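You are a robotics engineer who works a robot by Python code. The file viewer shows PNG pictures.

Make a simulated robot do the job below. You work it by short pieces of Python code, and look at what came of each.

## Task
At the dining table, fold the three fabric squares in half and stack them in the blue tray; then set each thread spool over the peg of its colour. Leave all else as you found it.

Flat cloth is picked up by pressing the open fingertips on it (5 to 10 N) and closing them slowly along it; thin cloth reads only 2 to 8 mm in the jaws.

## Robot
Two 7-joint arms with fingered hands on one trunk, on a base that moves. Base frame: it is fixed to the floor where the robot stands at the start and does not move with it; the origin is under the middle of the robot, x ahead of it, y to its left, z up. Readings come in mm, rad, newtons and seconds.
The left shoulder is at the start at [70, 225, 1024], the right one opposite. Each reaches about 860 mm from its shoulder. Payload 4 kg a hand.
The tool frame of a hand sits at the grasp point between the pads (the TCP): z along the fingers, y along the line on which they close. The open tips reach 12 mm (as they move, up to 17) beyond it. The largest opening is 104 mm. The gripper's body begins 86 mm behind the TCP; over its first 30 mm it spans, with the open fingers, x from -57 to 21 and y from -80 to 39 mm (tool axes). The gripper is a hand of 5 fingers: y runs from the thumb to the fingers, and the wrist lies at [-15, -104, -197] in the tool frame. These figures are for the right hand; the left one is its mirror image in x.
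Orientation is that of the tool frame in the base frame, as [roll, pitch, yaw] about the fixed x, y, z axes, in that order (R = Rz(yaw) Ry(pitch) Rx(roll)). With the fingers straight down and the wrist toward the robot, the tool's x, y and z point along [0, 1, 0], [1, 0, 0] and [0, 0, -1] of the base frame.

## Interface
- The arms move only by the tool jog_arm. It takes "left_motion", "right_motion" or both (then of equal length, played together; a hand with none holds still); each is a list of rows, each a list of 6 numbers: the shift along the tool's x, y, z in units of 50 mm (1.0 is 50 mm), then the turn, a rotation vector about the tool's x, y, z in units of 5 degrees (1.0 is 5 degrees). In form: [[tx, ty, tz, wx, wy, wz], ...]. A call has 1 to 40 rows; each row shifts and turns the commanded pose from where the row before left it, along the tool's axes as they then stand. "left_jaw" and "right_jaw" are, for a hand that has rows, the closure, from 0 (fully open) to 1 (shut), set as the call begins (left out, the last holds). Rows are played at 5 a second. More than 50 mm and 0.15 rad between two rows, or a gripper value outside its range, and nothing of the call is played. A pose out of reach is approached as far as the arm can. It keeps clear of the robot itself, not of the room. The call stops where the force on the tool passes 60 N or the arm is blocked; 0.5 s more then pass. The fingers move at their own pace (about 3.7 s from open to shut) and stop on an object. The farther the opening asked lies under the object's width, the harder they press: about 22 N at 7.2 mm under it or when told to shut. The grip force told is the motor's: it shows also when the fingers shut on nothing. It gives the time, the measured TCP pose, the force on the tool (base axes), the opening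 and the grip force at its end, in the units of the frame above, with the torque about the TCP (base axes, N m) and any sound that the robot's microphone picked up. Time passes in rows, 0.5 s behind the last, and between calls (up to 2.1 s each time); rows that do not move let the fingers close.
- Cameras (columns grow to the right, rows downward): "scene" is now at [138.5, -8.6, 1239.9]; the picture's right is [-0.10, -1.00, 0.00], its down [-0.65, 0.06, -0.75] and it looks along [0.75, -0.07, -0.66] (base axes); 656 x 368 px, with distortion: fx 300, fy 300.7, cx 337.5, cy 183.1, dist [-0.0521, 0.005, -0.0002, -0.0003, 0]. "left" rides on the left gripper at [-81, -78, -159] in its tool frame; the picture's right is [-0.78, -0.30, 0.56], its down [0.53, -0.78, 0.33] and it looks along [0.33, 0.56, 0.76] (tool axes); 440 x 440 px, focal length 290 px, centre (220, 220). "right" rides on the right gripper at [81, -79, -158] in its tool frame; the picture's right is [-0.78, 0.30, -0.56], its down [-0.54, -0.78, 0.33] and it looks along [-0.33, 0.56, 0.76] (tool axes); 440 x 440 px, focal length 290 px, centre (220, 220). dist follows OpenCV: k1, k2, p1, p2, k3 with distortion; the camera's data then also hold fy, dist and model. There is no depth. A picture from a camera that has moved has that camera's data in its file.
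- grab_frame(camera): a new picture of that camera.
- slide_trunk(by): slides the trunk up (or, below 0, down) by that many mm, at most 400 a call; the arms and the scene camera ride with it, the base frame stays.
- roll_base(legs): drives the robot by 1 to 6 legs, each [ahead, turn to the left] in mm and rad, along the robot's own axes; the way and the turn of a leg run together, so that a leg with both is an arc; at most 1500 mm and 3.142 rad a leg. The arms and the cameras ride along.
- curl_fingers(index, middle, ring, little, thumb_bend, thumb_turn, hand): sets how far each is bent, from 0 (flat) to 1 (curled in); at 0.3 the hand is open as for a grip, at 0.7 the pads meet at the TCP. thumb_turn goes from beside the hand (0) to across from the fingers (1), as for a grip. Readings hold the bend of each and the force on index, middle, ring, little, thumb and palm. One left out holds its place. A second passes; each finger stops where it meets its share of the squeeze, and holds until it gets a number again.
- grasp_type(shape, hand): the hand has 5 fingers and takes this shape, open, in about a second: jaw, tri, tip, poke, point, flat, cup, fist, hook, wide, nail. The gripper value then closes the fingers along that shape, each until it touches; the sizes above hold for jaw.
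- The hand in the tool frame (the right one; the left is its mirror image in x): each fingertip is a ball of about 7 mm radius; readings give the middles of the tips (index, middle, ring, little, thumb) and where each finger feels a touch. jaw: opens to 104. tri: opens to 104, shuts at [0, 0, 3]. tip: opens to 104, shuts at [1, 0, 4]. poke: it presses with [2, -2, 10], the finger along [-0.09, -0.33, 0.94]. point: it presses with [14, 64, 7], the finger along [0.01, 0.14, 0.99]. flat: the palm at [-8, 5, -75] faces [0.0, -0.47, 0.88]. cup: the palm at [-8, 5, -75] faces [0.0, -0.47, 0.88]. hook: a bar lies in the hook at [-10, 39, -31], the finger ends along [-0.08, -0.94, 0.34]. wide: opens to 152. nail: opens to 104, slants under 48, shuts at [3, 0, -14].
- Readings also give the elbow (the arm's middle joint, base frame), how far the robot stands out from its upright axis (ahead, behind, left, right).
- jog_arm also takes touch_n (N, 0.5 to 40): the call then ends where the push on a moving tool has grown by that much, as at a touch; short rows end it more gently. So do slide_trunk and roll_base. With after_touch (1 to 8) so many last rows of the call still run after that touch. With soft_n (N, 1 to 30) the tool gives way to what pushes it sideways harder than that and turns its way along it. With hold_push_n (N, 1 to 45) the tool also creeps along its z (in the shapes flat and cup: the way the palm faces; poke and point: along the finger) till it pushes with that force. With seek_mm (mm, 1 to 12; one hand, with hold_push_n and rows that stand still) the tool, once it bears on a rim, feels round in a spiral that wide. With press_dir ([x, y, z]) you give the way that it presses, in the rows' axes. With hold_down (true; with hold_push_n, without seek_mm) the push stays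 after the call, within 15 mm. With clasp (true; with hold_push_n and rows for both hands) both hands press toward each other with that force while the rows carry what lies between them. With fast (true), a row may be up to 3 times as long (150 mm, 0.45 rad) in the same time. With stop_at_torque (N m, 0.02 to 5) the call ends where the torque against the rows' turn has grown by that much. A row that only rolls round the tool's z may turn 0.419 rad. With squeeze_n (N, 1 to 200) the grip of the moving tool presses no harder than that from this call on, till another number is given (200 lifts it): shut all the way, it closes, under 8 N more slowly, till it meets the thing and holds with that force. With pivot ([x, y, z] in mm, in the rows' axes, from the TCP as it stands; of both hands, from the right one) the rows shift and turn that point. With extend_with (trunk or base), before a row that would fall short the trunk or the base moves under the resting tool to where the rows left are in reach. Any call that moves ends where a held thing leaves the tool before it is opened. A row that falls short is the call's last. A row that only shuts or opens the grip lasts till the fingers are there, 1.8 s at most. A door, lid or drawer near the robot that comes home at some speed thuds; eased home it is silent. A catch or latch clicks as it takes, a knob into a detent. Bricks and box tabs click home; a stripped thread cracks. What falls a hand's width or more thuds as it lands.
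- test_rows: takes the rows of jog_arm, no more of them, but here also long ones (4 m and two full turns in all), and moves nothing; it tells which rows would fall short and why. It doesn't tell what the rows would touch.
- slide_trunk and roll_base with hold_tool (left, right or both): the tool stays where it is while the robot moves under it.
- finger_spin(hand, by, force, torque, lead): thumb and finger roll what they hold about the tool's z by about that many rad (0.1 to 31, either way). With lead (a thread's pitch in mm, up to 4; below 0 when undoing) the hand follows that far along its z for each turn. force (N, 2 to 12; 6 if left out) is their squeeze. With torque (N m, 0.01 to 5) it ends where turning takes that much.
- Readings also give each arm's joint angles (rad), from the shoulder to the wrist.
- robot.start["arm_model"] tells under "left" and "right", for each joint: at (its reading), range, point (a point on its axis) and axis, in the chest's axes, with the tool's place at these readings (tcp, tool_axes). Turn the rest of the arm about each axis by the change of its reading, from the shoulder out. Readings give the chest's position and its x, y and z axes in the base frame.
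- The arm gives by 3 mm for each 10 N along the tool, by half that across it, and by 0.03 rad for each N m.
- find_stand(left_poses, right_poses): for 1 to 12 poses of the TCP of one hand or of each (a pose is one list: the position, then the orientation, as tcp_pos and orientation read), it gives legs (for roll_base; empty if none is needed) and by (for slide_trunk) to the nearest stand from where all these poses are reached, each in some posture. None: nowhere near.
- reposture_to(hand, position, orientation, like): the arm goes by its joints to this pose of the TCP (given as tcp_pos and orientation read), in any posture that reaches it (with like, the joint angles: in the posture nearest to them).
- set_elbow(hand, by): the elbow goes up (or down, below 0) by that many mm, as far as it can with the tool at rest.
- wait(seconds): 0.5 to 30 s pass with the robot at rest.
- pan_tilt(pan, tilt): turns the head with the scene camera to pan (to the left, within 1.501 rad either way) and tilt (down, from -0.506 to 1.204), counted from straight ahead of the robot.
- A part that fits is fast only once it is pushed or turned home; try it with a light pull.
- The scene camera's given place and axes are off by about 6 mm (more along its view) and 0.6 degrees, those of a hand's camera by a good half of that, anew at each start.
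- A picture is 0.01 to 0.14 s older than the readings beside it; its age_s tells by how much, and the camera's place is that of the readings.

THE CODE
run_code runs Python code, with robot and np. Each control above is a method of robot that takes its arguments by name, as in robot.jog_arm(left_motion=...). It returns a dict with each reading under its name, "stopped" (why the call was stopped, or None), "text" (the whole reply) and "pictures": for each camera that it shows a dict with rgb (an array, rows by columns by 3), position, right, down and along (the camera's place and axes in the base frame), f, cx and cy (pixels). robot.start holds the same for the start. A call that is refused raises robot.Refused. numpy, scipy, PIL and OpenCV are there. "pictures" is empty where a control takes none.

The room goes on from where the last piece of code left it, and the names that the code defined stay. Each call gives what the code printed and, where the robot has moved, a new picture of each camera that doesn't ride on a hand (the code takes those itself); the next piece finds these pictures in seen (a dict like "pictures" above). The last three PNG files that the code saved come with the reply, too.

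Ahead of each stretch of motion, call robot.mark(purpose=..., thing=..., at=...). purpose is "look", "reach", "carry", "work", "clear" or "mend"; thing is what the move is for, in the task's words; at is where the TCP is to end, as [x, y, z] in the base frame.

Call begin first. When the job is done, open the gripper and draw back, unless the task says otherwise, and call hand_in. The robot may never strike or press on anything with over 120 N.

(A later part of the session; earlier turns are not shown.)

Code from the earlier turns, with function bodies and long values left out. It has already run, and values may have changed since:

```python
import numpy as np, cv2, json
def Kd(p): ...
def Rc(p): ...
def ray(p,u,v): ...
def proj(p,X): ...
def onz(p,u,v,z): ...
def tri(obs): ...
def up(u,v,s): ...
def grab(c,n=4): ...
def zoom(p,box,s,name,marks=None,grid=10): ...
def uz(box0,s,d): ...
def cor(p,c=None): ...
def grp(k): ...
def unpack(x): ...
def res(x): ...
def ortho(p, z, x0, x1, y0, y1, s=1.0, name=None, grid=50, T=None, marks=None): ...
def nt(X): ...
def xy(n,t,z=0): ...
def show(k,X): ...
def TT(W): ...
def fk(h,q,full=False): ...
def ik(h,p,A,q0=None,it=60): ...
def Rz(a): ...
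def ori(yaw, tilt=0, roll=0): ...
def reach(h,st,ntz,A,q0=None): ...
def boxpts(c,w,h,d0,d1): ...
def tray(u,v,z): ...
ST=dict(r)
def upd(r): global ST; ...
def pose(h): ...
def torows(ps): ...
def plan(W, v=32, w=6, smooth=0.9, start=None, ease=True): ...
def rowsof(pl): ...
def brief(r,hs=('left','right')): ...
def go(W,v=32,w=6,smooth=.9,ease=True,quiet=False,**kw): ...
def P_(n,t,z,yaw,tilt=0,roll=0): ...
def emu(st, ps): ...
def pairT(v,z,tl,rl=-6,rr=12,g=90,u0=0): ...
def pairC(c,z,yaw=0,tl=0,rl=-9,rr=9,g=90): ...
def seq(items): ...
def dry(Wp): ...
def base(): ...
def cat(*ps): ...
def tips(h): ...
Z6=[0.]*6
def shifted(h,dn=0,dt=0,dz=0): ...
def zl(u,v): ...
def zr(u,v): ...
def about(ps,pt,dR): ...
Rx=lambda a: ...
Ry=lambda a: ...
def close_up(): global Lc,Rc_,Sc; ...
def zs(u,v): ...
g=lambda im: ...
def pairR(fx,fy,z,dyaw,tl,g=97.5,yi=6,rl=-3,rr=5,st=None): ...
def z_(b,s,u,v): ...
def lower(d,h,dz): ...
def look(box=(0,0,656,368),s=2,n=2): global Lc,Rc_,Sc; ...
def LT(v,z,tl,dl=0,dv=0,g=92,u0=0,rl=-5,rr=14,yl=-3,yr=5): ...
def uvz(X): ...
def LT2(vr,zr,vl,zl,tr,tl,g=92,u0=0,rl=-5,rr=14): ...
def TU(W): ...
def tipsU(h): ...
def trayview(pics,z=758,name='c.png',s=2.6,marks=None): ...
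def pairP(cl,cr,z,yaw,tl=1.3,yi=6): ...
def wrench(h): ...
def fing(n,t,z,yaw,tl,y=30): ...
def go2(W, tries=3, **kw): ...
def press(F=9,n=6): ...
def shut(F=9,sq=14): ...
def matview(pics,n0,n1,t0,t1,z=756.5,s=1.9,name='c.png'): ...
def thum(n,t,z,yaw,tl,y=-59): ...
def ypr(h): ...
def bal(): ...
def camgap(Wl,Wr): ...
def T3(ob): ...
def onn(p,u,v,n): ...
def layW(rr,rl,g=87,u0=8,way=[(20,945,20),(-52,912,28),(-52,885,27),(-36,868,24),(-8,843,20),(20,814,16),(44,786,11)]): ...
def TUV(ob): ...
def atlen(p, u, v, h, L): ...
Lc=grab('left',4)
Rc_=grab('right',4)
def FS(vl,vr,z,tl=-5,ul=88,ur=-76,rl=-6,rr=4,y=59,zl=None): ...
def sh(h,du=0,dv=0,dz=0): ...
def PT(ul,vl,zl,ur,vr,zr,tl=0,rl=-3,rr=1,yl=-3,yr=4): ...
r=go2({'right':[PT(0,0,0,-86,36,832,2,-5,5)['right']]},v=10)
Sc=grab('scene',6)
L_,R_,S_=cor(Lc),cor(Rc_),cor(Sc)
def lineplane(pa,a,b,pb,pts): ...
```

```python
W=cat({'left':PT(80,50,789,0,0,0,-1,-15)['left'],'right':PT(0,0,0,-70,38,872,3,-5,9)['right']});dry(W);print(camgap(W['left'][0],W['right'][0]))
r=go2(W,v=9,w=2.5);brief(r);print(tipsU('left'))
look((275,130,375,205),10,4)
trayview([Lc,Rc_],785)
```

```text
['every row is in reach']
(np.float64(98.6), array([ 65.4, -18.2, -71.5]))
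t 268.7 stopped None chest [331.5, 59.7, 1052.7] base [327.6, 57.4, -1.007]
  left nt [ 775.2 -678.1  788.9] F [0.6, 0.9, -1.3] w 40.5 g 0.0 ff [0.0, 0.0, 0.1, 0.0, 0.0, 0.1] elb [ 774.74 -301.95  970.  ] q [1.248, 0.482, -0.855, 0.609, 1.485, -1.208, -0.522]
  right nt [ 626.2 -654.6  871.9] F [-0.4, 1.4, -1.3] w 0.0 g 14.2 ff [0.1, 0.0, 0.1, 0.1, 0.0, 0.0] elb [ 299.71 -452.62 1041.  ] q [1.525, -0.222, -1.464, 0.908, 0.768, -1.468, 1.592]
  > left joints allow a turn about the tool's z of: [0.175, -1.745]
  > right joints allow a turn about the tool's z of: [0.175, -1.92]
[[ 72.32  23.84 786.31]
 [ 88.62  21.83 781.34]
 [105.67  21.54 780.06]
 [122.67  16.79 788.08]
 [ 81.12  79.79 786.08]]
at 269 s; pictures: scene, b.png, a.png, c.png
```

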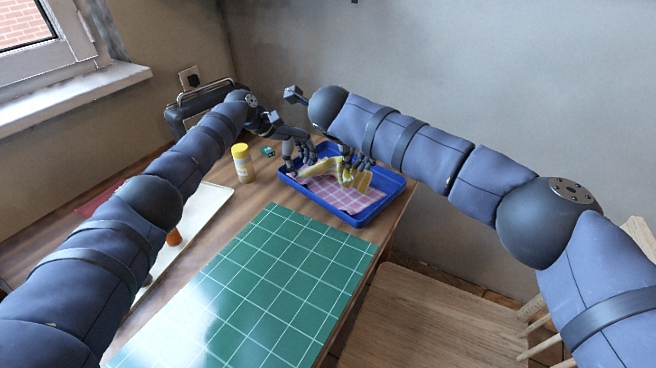

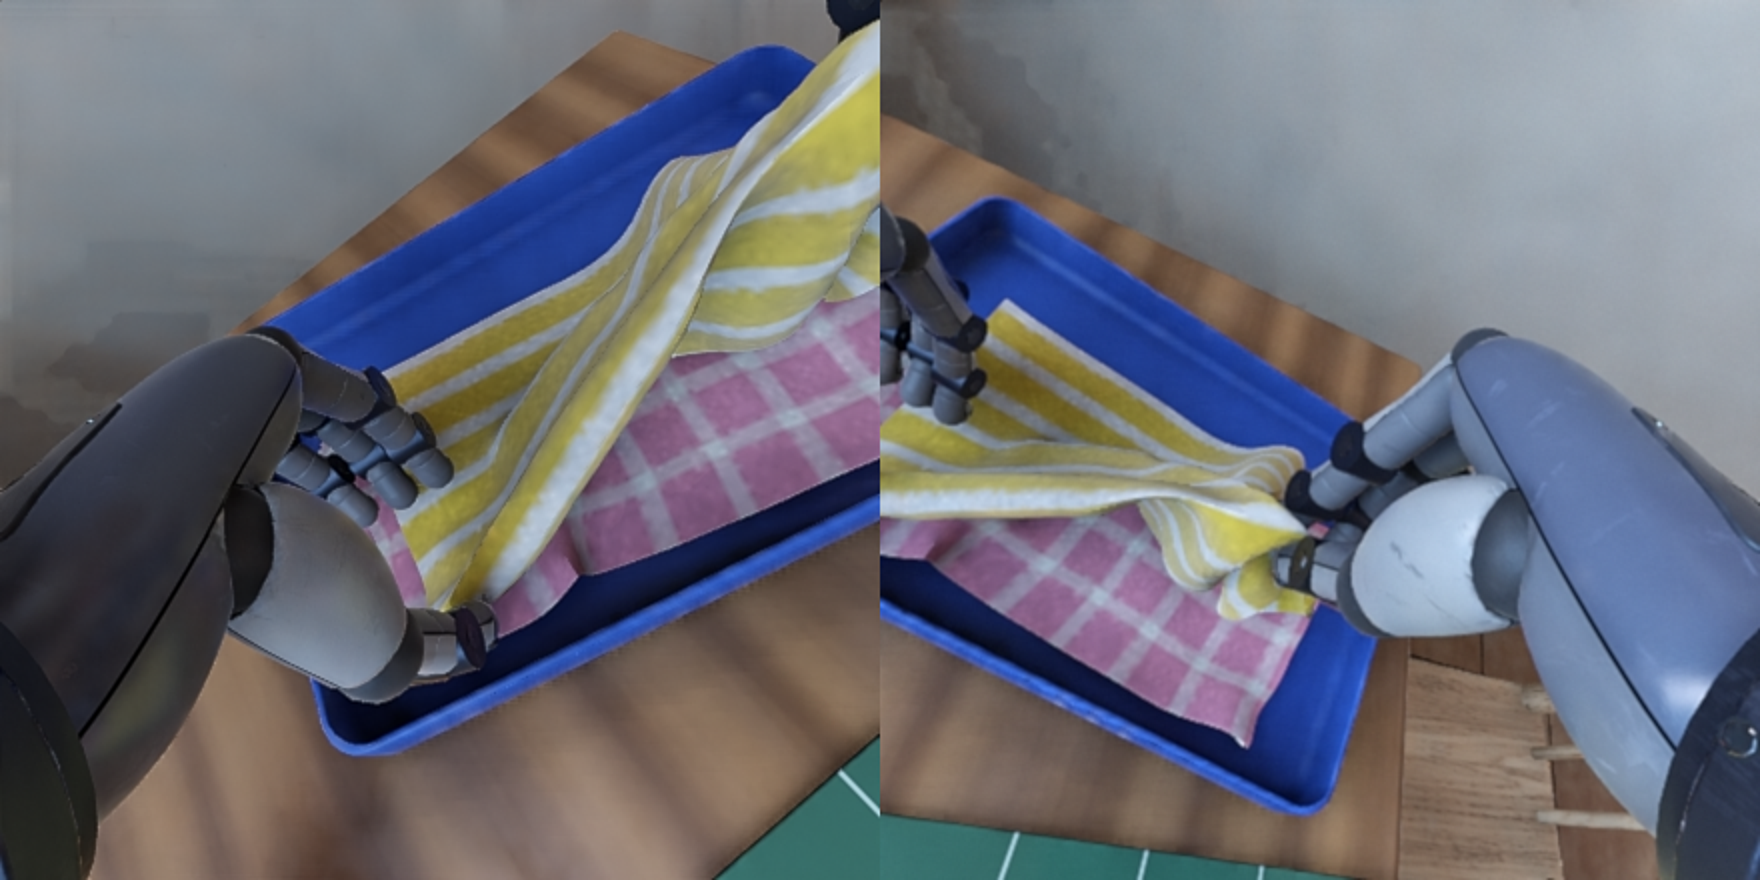

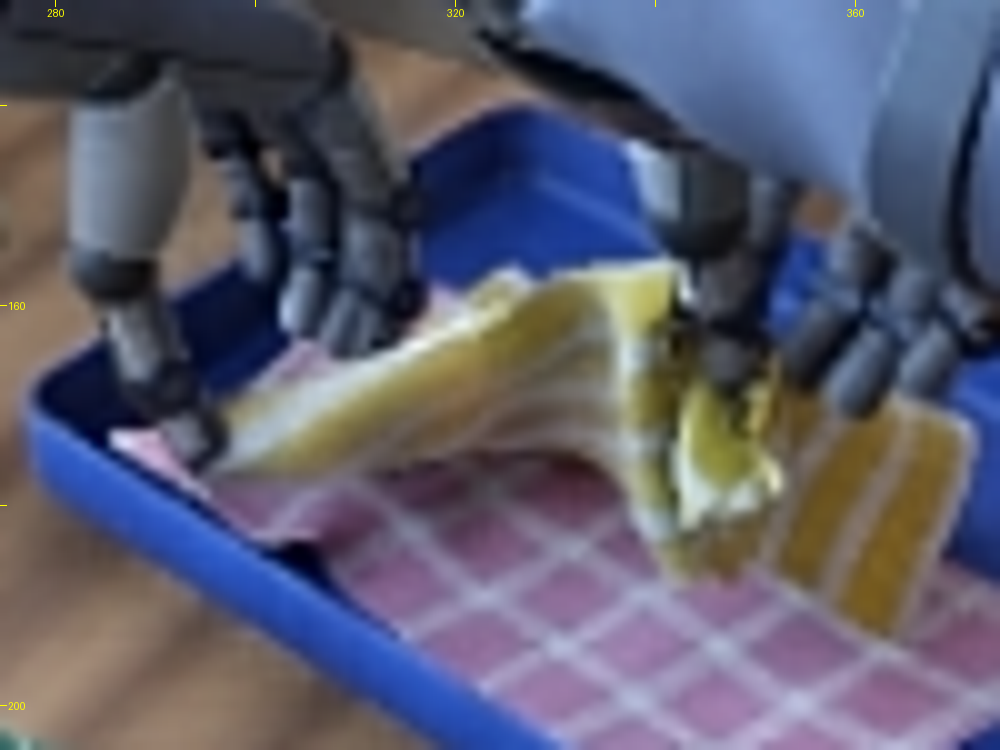

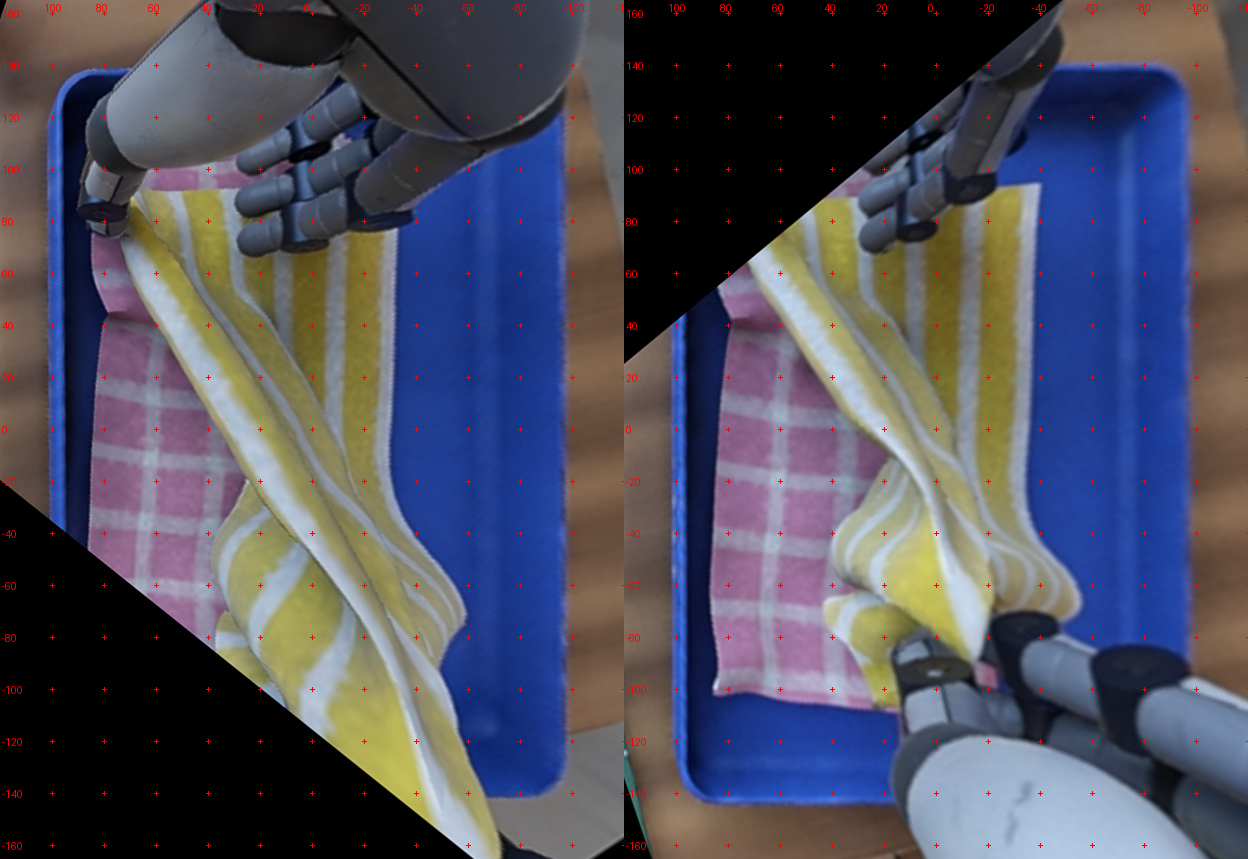

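```python
L_,R_,S_=cor(Lc),cor(Rc_),cor(Sc)
for X in lineplane(S_,(298,174.5),(318,162),L_,[(243,295),(258,272),(280,240),(300,210),(335,160)]):print(uvz(X).round(1))
print('RS');
for X in lineplane(S_,(298,174.5),(318,162),R_,[(0,251),(40,249),(80,248)]):print(uvz(X).round(1))
print(uvz(pose('right')[0]))
```

```text
[ 72.6  70.9 787.5]
[ 56.8  67.7 803.1]
[ 37.7  64.4 822. ]
[ 22.9  61.6 836.6]
[  2.3  58.4 856.8]
RS
[ 63.7  71.4 796.4]
[ 37.2  64.8 822.5]
[ 13.   59.6 846.3]
[-70.16  38.97 871.9 ]
at 269 s; pictures: none, as the robot has not moved
```

```python
tg=PT(60,52,787,0,0,0,0,-28)['left'];dry({'left':[tg]});print(camgap(tg,pose('right')))
r=go({'left':[tg]},v=5,w=3);print(tipsU('left'))
look((275,130,375,205),10,4)
```

```text
['every row is in reach']
(np.float64(113.5), array([ 86.1, -21.6, -70.7]))
t 270.5 stopped None chest [331.3, 59.5, 1052.8] base [327.6, 57.4, -1.007]
  left nt [ 755.8 -672.2  786.7] F [0.4, 2.4, -1.5] w 40.5 g 0.0 ff [0.1, 0.1, 0.0, 0.1, 0.0, 0.1] elb [ 749.37 -325.29  984.  ] q [1.3, 0.379, -0.763, 0.3, 1.6, -1.316, -0.656]
  > left joints allow a turn about the tool's z of: [0.0, -1.571]
[[ 51.59  25.04 785.99]
 [ 66.35  22.97 777.5 ]
 [ 82.68  22.62 772.42]
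 [101.04  17.82 776.43]
 [ 60.28  80.96 783.69]]
at 270 s; pictures: scene, b.png, a.png
```

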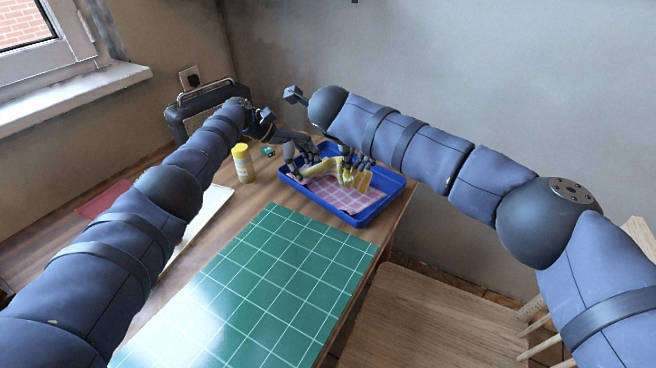

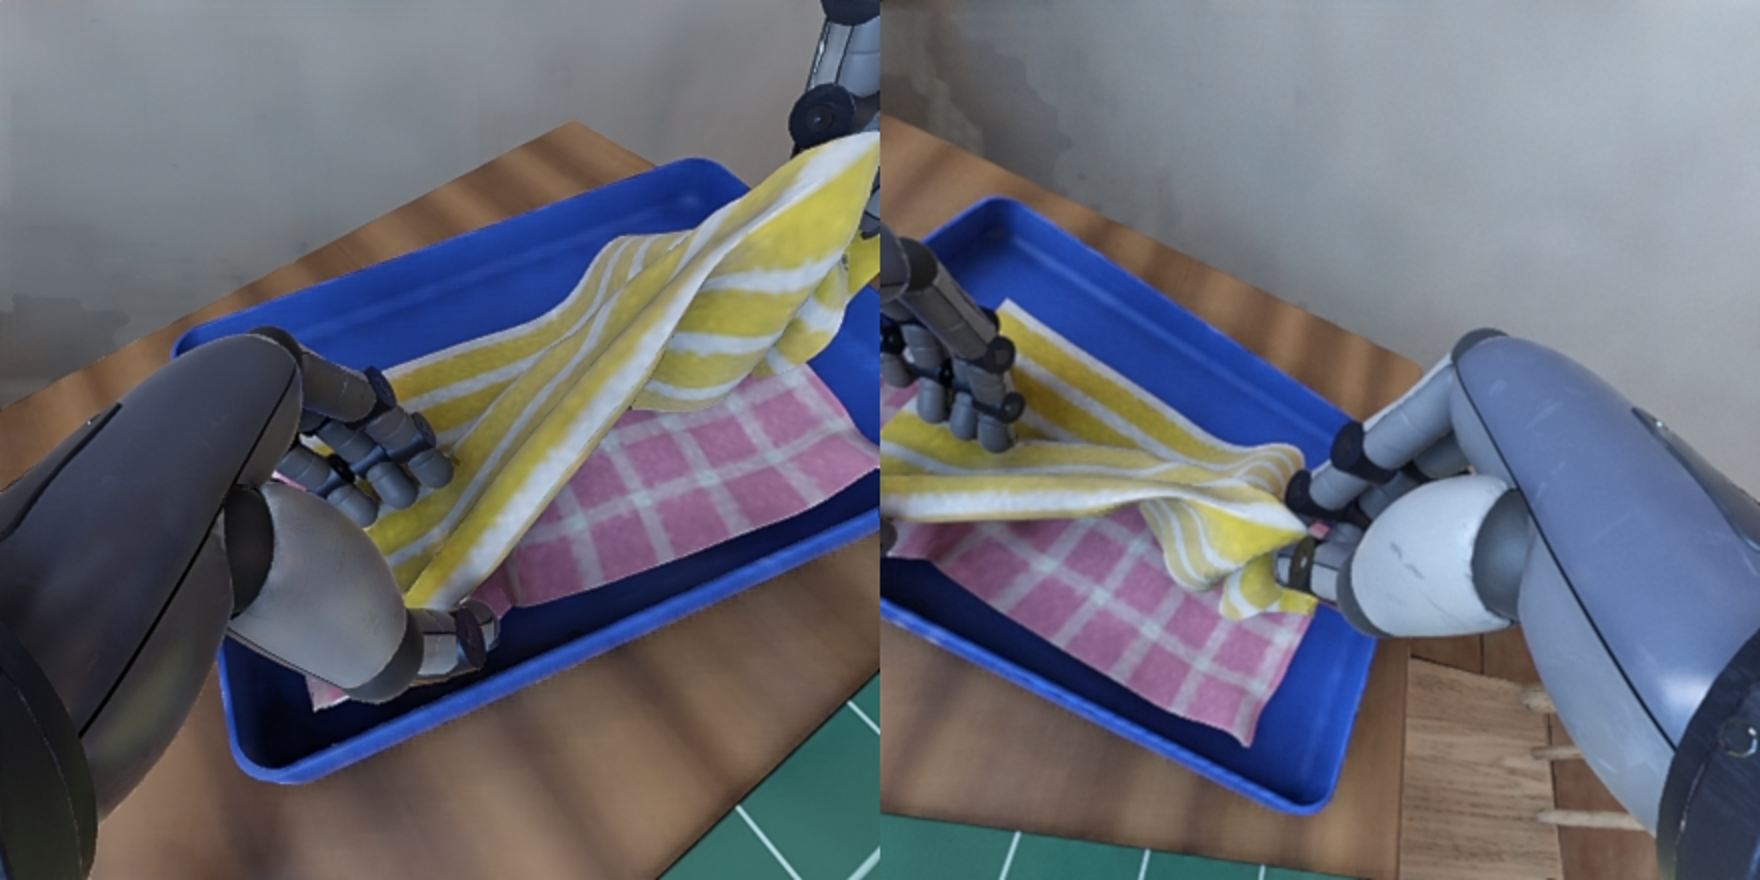

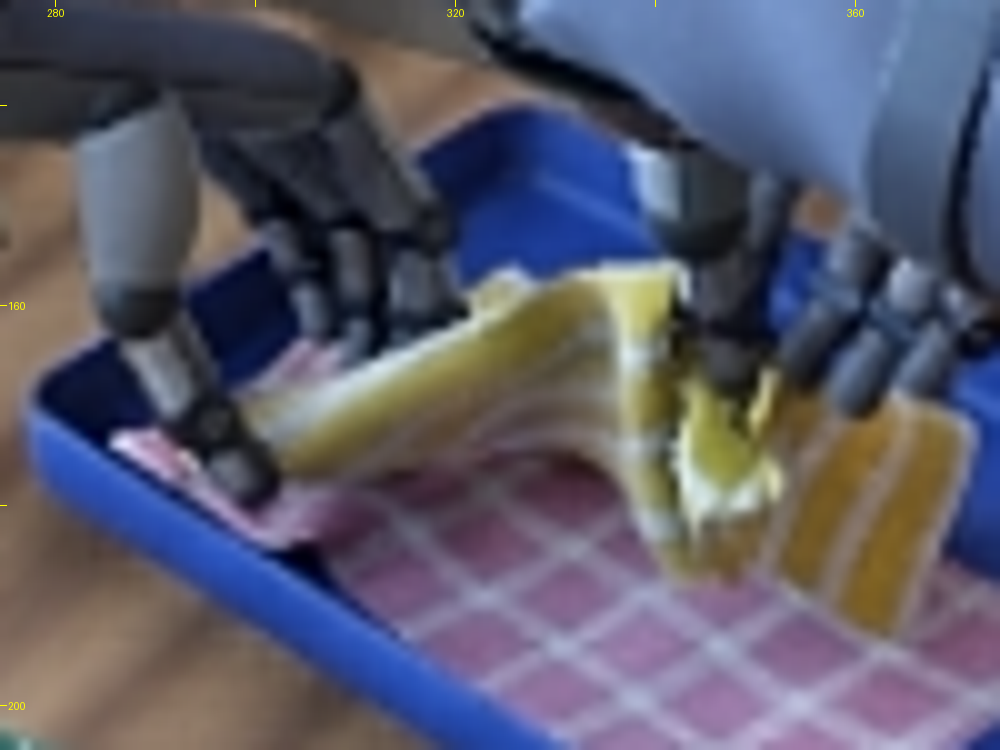

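```python
for i in range(3):
    r=upd(robot.jog_arm(left_motion=[Z6]*9,left_jaw=1,squeeze_n=14))
    if not r['stopped']:break
brief(r);print(ST['left_fingertips'])
look((275,130,375,205),10,4)
```

```text
t 274.2 stopped None chest [331.4, 59.4, 1052.7] base [327.6, 57.4, -1.007]
  left nt [ 755.6 -672.3  786.5] F [0.4, 2.1, -1.5] w 0.0 g 13.9 ff [0.1, 0.1, 0.0, 0.1, 0.0, 0.0] elb [ 749.37 -325.29  984.  ] q [1.3, 0.379, -0.763, 0.3, 1.6, -1.316, -0.656]
  right nt [ 626.1 -654.8  871.8] F [-0.9, 1.4, -1.8] w 0.0 g 13.9 ff [0.0, 0.1, 0.0, 0.0, 0.0, 0.1] elb [ 299.71 -452.62 1041.  ] q [1.525, -0.222, -1.464, 0.908, 0.768, -1.468, 1.592]
  > left_mean force: [0.19, 2.21, -1.5]
  > right_mean force: [-0.95, 1.52, -1.7]
  > left joints allow a turn about the tool's z of: [0.0, -1.571]
[[-1.9, 3.6, 3.5], [11.2, 3.9, 3.6], [27.7, -0.3, 0.8], [42.8, 2.3, -11.8], [2.4, -9.2, 4.3]]
at 274 s; pictures: scene, b.png, a.png
```

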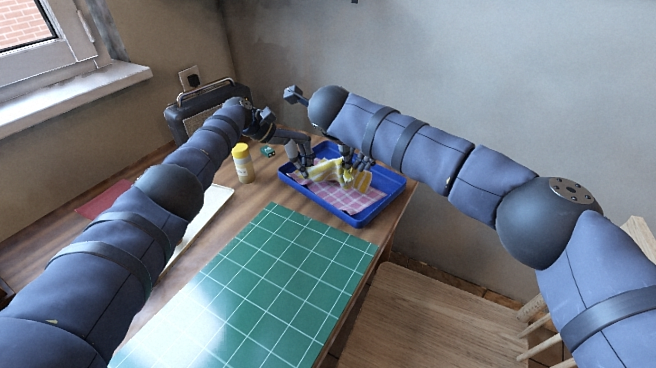

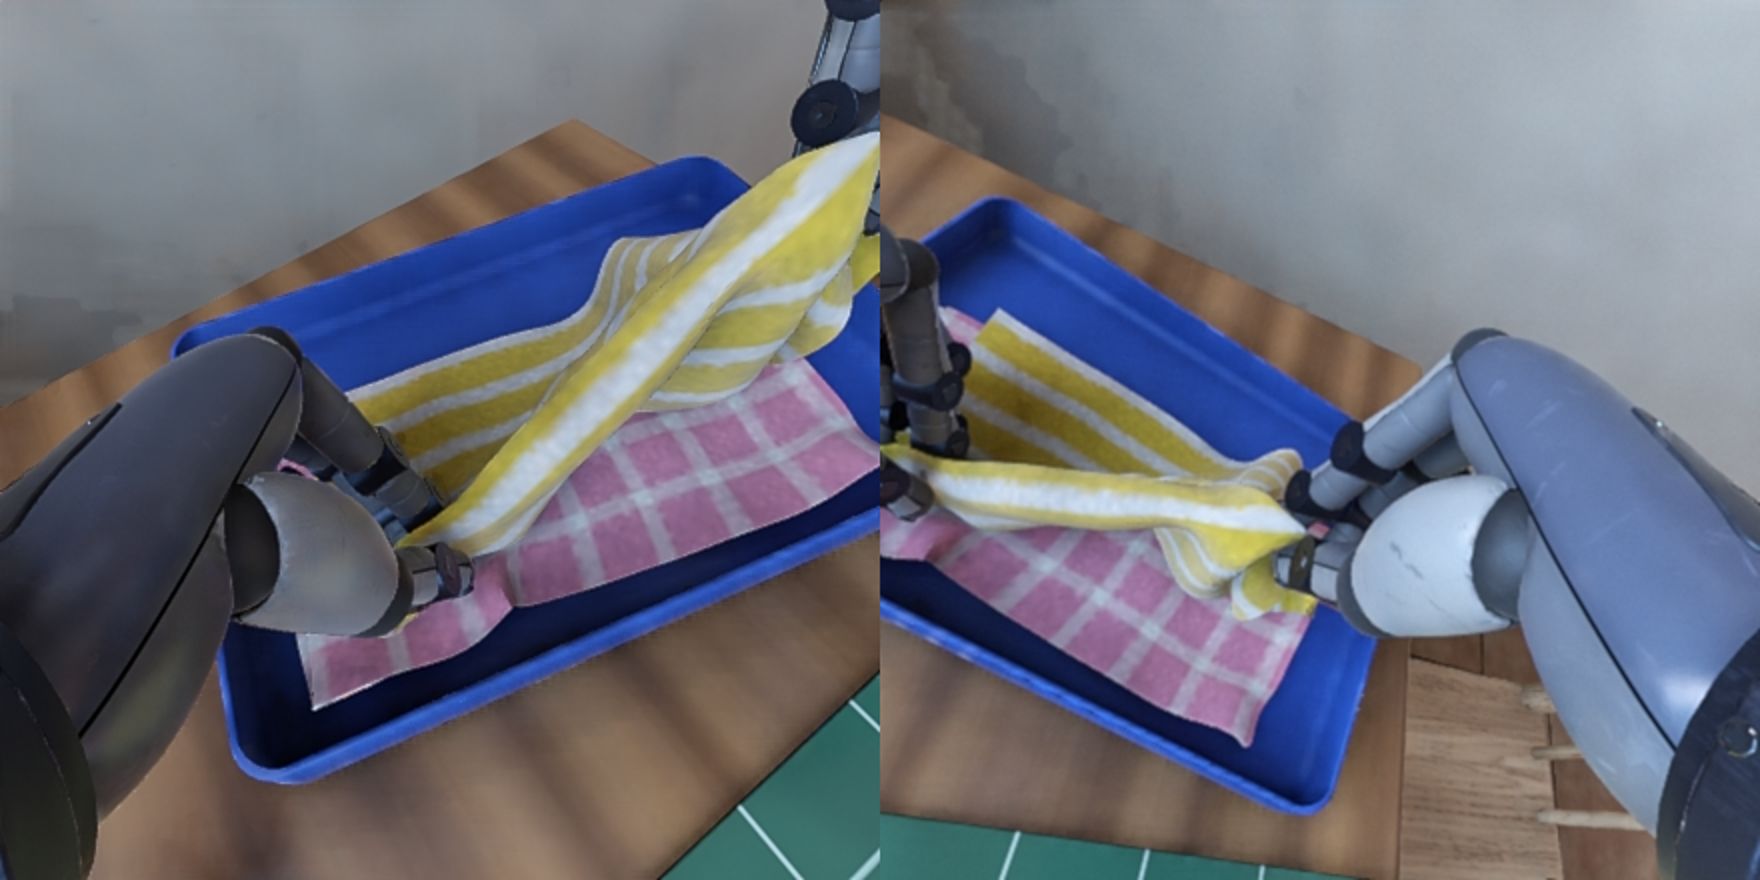

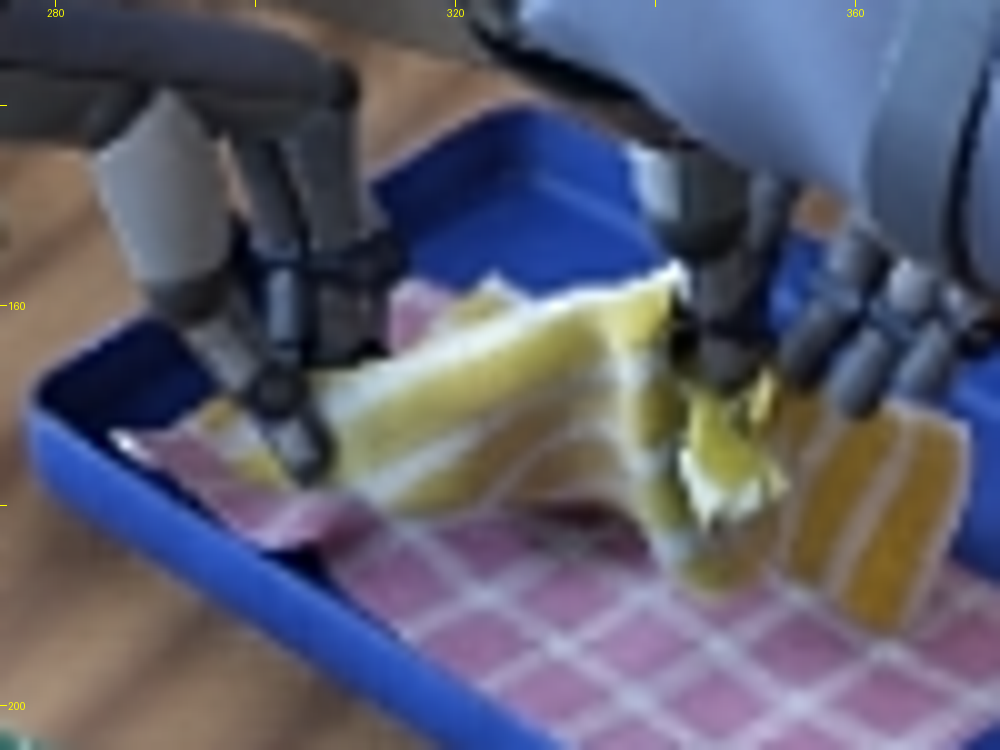

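```python
robot.mark(purpose='carry',thing='yellow fabric square',at=list(xy(*tray(-76,50,915)).round()))
W=cat(PT(72,50,850,-76,42,888,5,-14,9),PT(84,50,915,-76,50,915,10,-5,8));dry(W);print([camgap(a,b) for a,b in zip(W['left'],W['right'])])
r=go2(W,v=12,w=3);brief(r)
look((260,100,400,220),7,4)
```

```text
['every row is in reach']
[(np.float64(72.3), array([ 63.7,  -9.2, -32.8])), (np.float64(48.2), array([ 46.4, -12.9,  -2.1]))]
t 277.3 stopped None chest [331.4, 59.4, 1053.1] base [327.6, 57.4, -1.007]
  left nt [ 778.1 -679.4  915.8] F [0.3, 2.4, -2.1] w 0.0 g 14.2 ff [0.1, 0.1, 0.0, 0.0, 0.1, 0.0] elb [ 819.58 -263.85  991.  ] q [1.288, 0.665, -0.824, 1.054, 1.398, -1.166, -0.309]
  right nt [ 623.3 -643.2  915. ] F [-2.8, 1.3, -0.4] w 0.0 g 14.2 ff [0.0, 0.0, 0.1, 0.0, 0.0, 0.0] elb [ 296.89 -454.87 1061.  ] q [1.588, -0.211, -1.473, 1.025, 0.712, -1.571, 1.644]
  > left joints allow a turn about the tool's z of: [0.524, -2.269]
  > right joints allow a turn about the tool's z of: [0.349, -2.269]
at 278 s; pictures: scene, b.png, a.png
```

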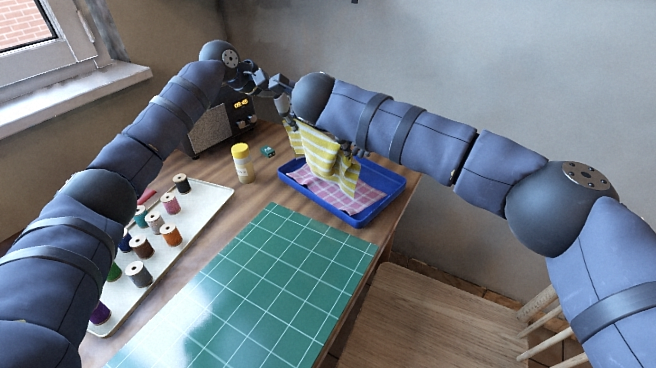

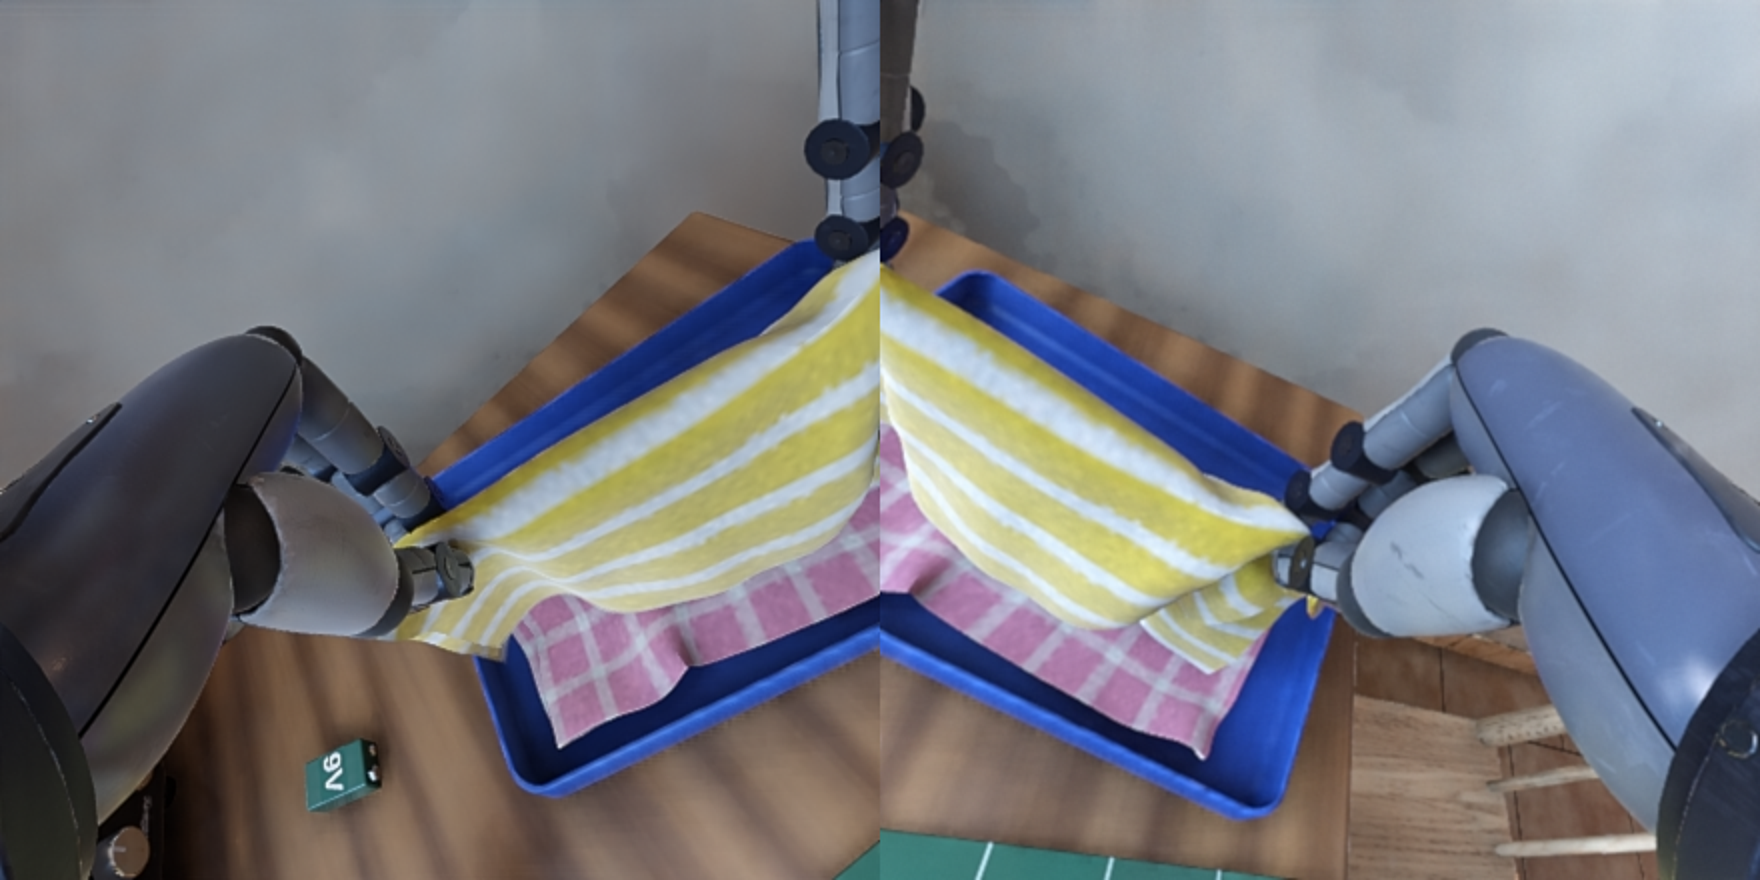

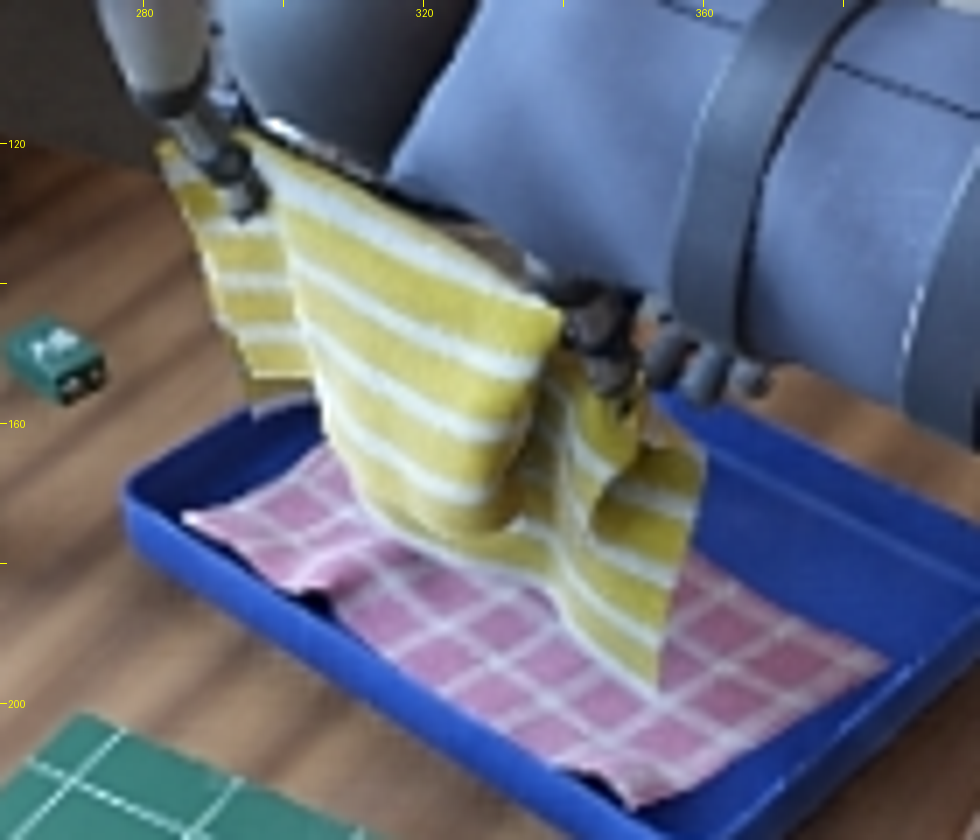

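```python
F0={h:np.array(ST[h+'_wrist_force']) for h in('left','right')}
r=go2(cat(PT(88,50,915,-88,50,915,10,-2,3)),v=3,w=1.5);brief(r);print(camgap(pose('left'),pose('right')))
look((260,100,400,220),7,4)
```

```text
t 279.3 stopped None chest [331.5, 59.5, 1053.1] base [327.6, 57.4, -1.007]
  left nt [ 782.2 -680.6  914.1] F [-1.3, 1.5, -1.2] w 0.0 g 14.0 ff [0.0, 0.0, 0.1, 0.0, 0.1, 0.0] elb [ 821.14 -262.25  991.  ] q [1.285, 0.674, -0.838, 1.082, 1.36, -1.148, -0.302]
  right nt [ 611.8 -639.3  915.2] F [0.0, 0.8, -0.6] w 0.0 g 14.0 ff [0.0, 0.0, 0.0, 0.0, 0.0, 0.0] elb [ 303.8  -449.74 1066.  ] q [1.604, -0.237, -1.489, 0.99, 0.73, -1.637, 1.587]
  > left joints allow a turn about the tool's z of: [0.698, -2.269]
  > right joints allow a turn about the tool's z of: [0.175, -2.269]
(np.float64(40.4), array([ 38.4, -12.6,  -0.2]))
at 280 s; pictures: scene, b.png, a.png
```

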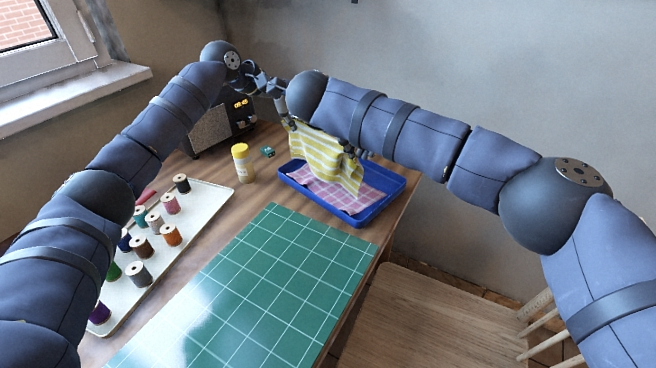

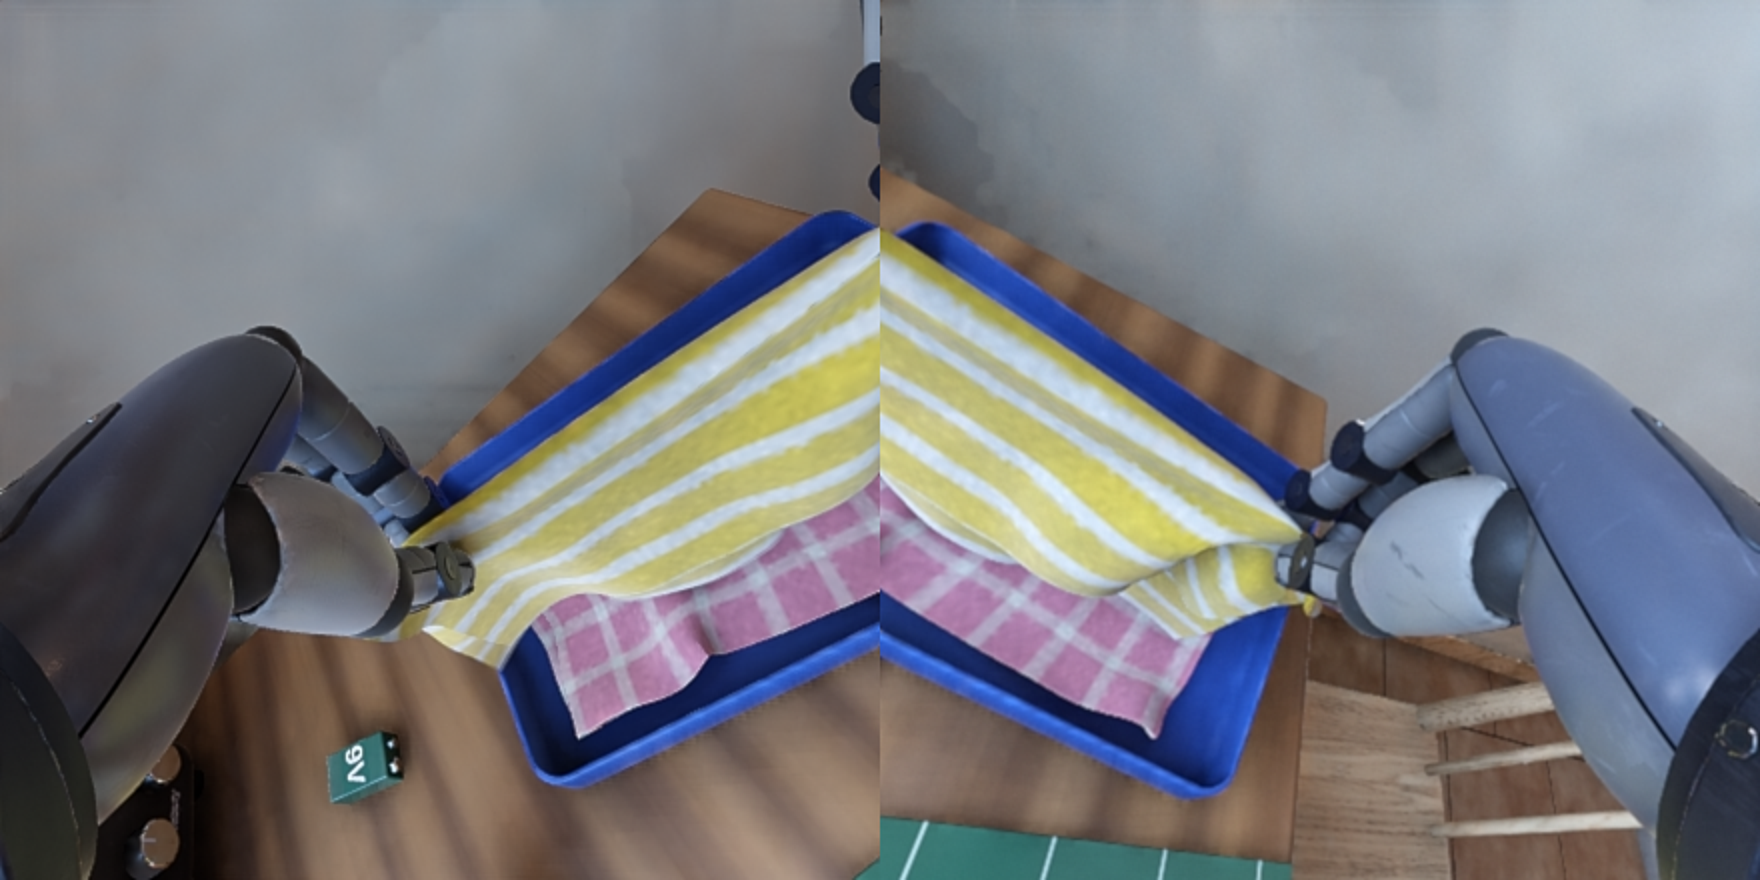

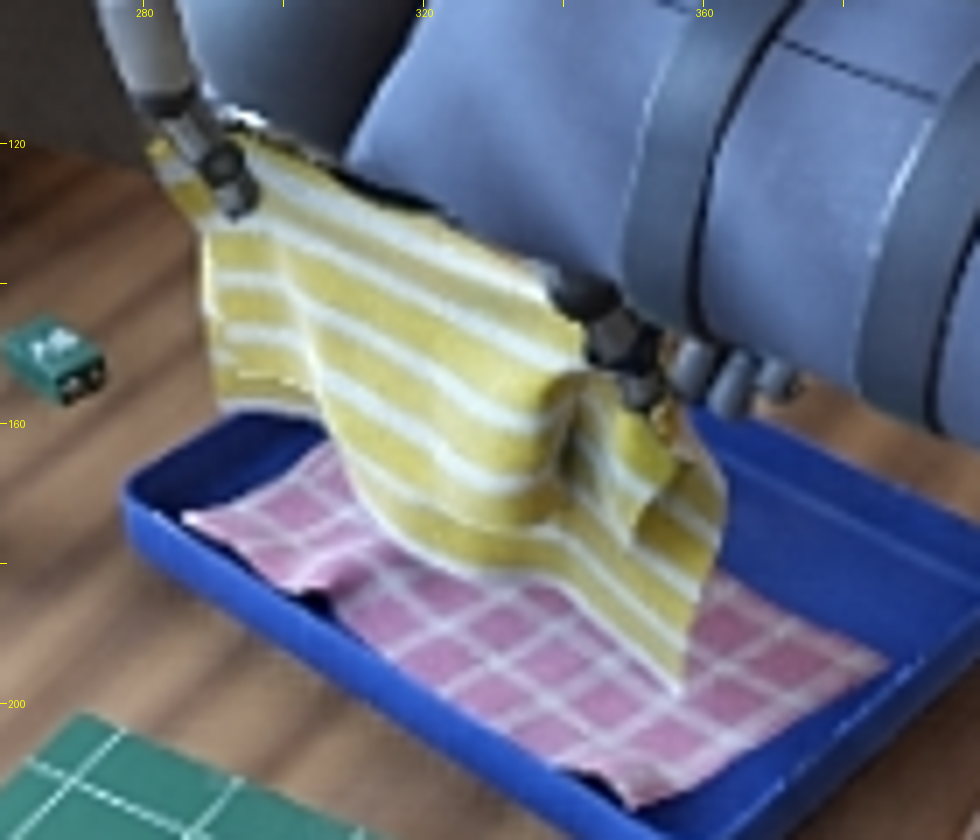

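```python
L_,R_,S_=cor(Lc),cor(Rc_),cor(Sc)
zoom(Lc,(170,260,340,360),8,'b.png',grid=10);zoom(Rc_,(60,240,240,340),8,'c.png',grid=10);zoom(Sc,(275,110,375,205),12,'a.png',grid=5)
print('far left',TUV([(L_,249,333),(S_,290.5,158.5)]))
print('near left',TUV([(L_,213,314),(S_,292,151)]))
print('far right',TUV([(R_,150,319),(S_,356.7,198.5)]))
print('near right',TUV([(R_,168,308),(S_,349.5,177)]))
```

```text
far left [138.2  42.6 789.6]
near left [183.6  -3.7 772.7]
far right [-94.2  42.3 782.9]
near right [-84.9  58.5 853.3]
at 280 s; pictures: b.png, c.png, a.png
```

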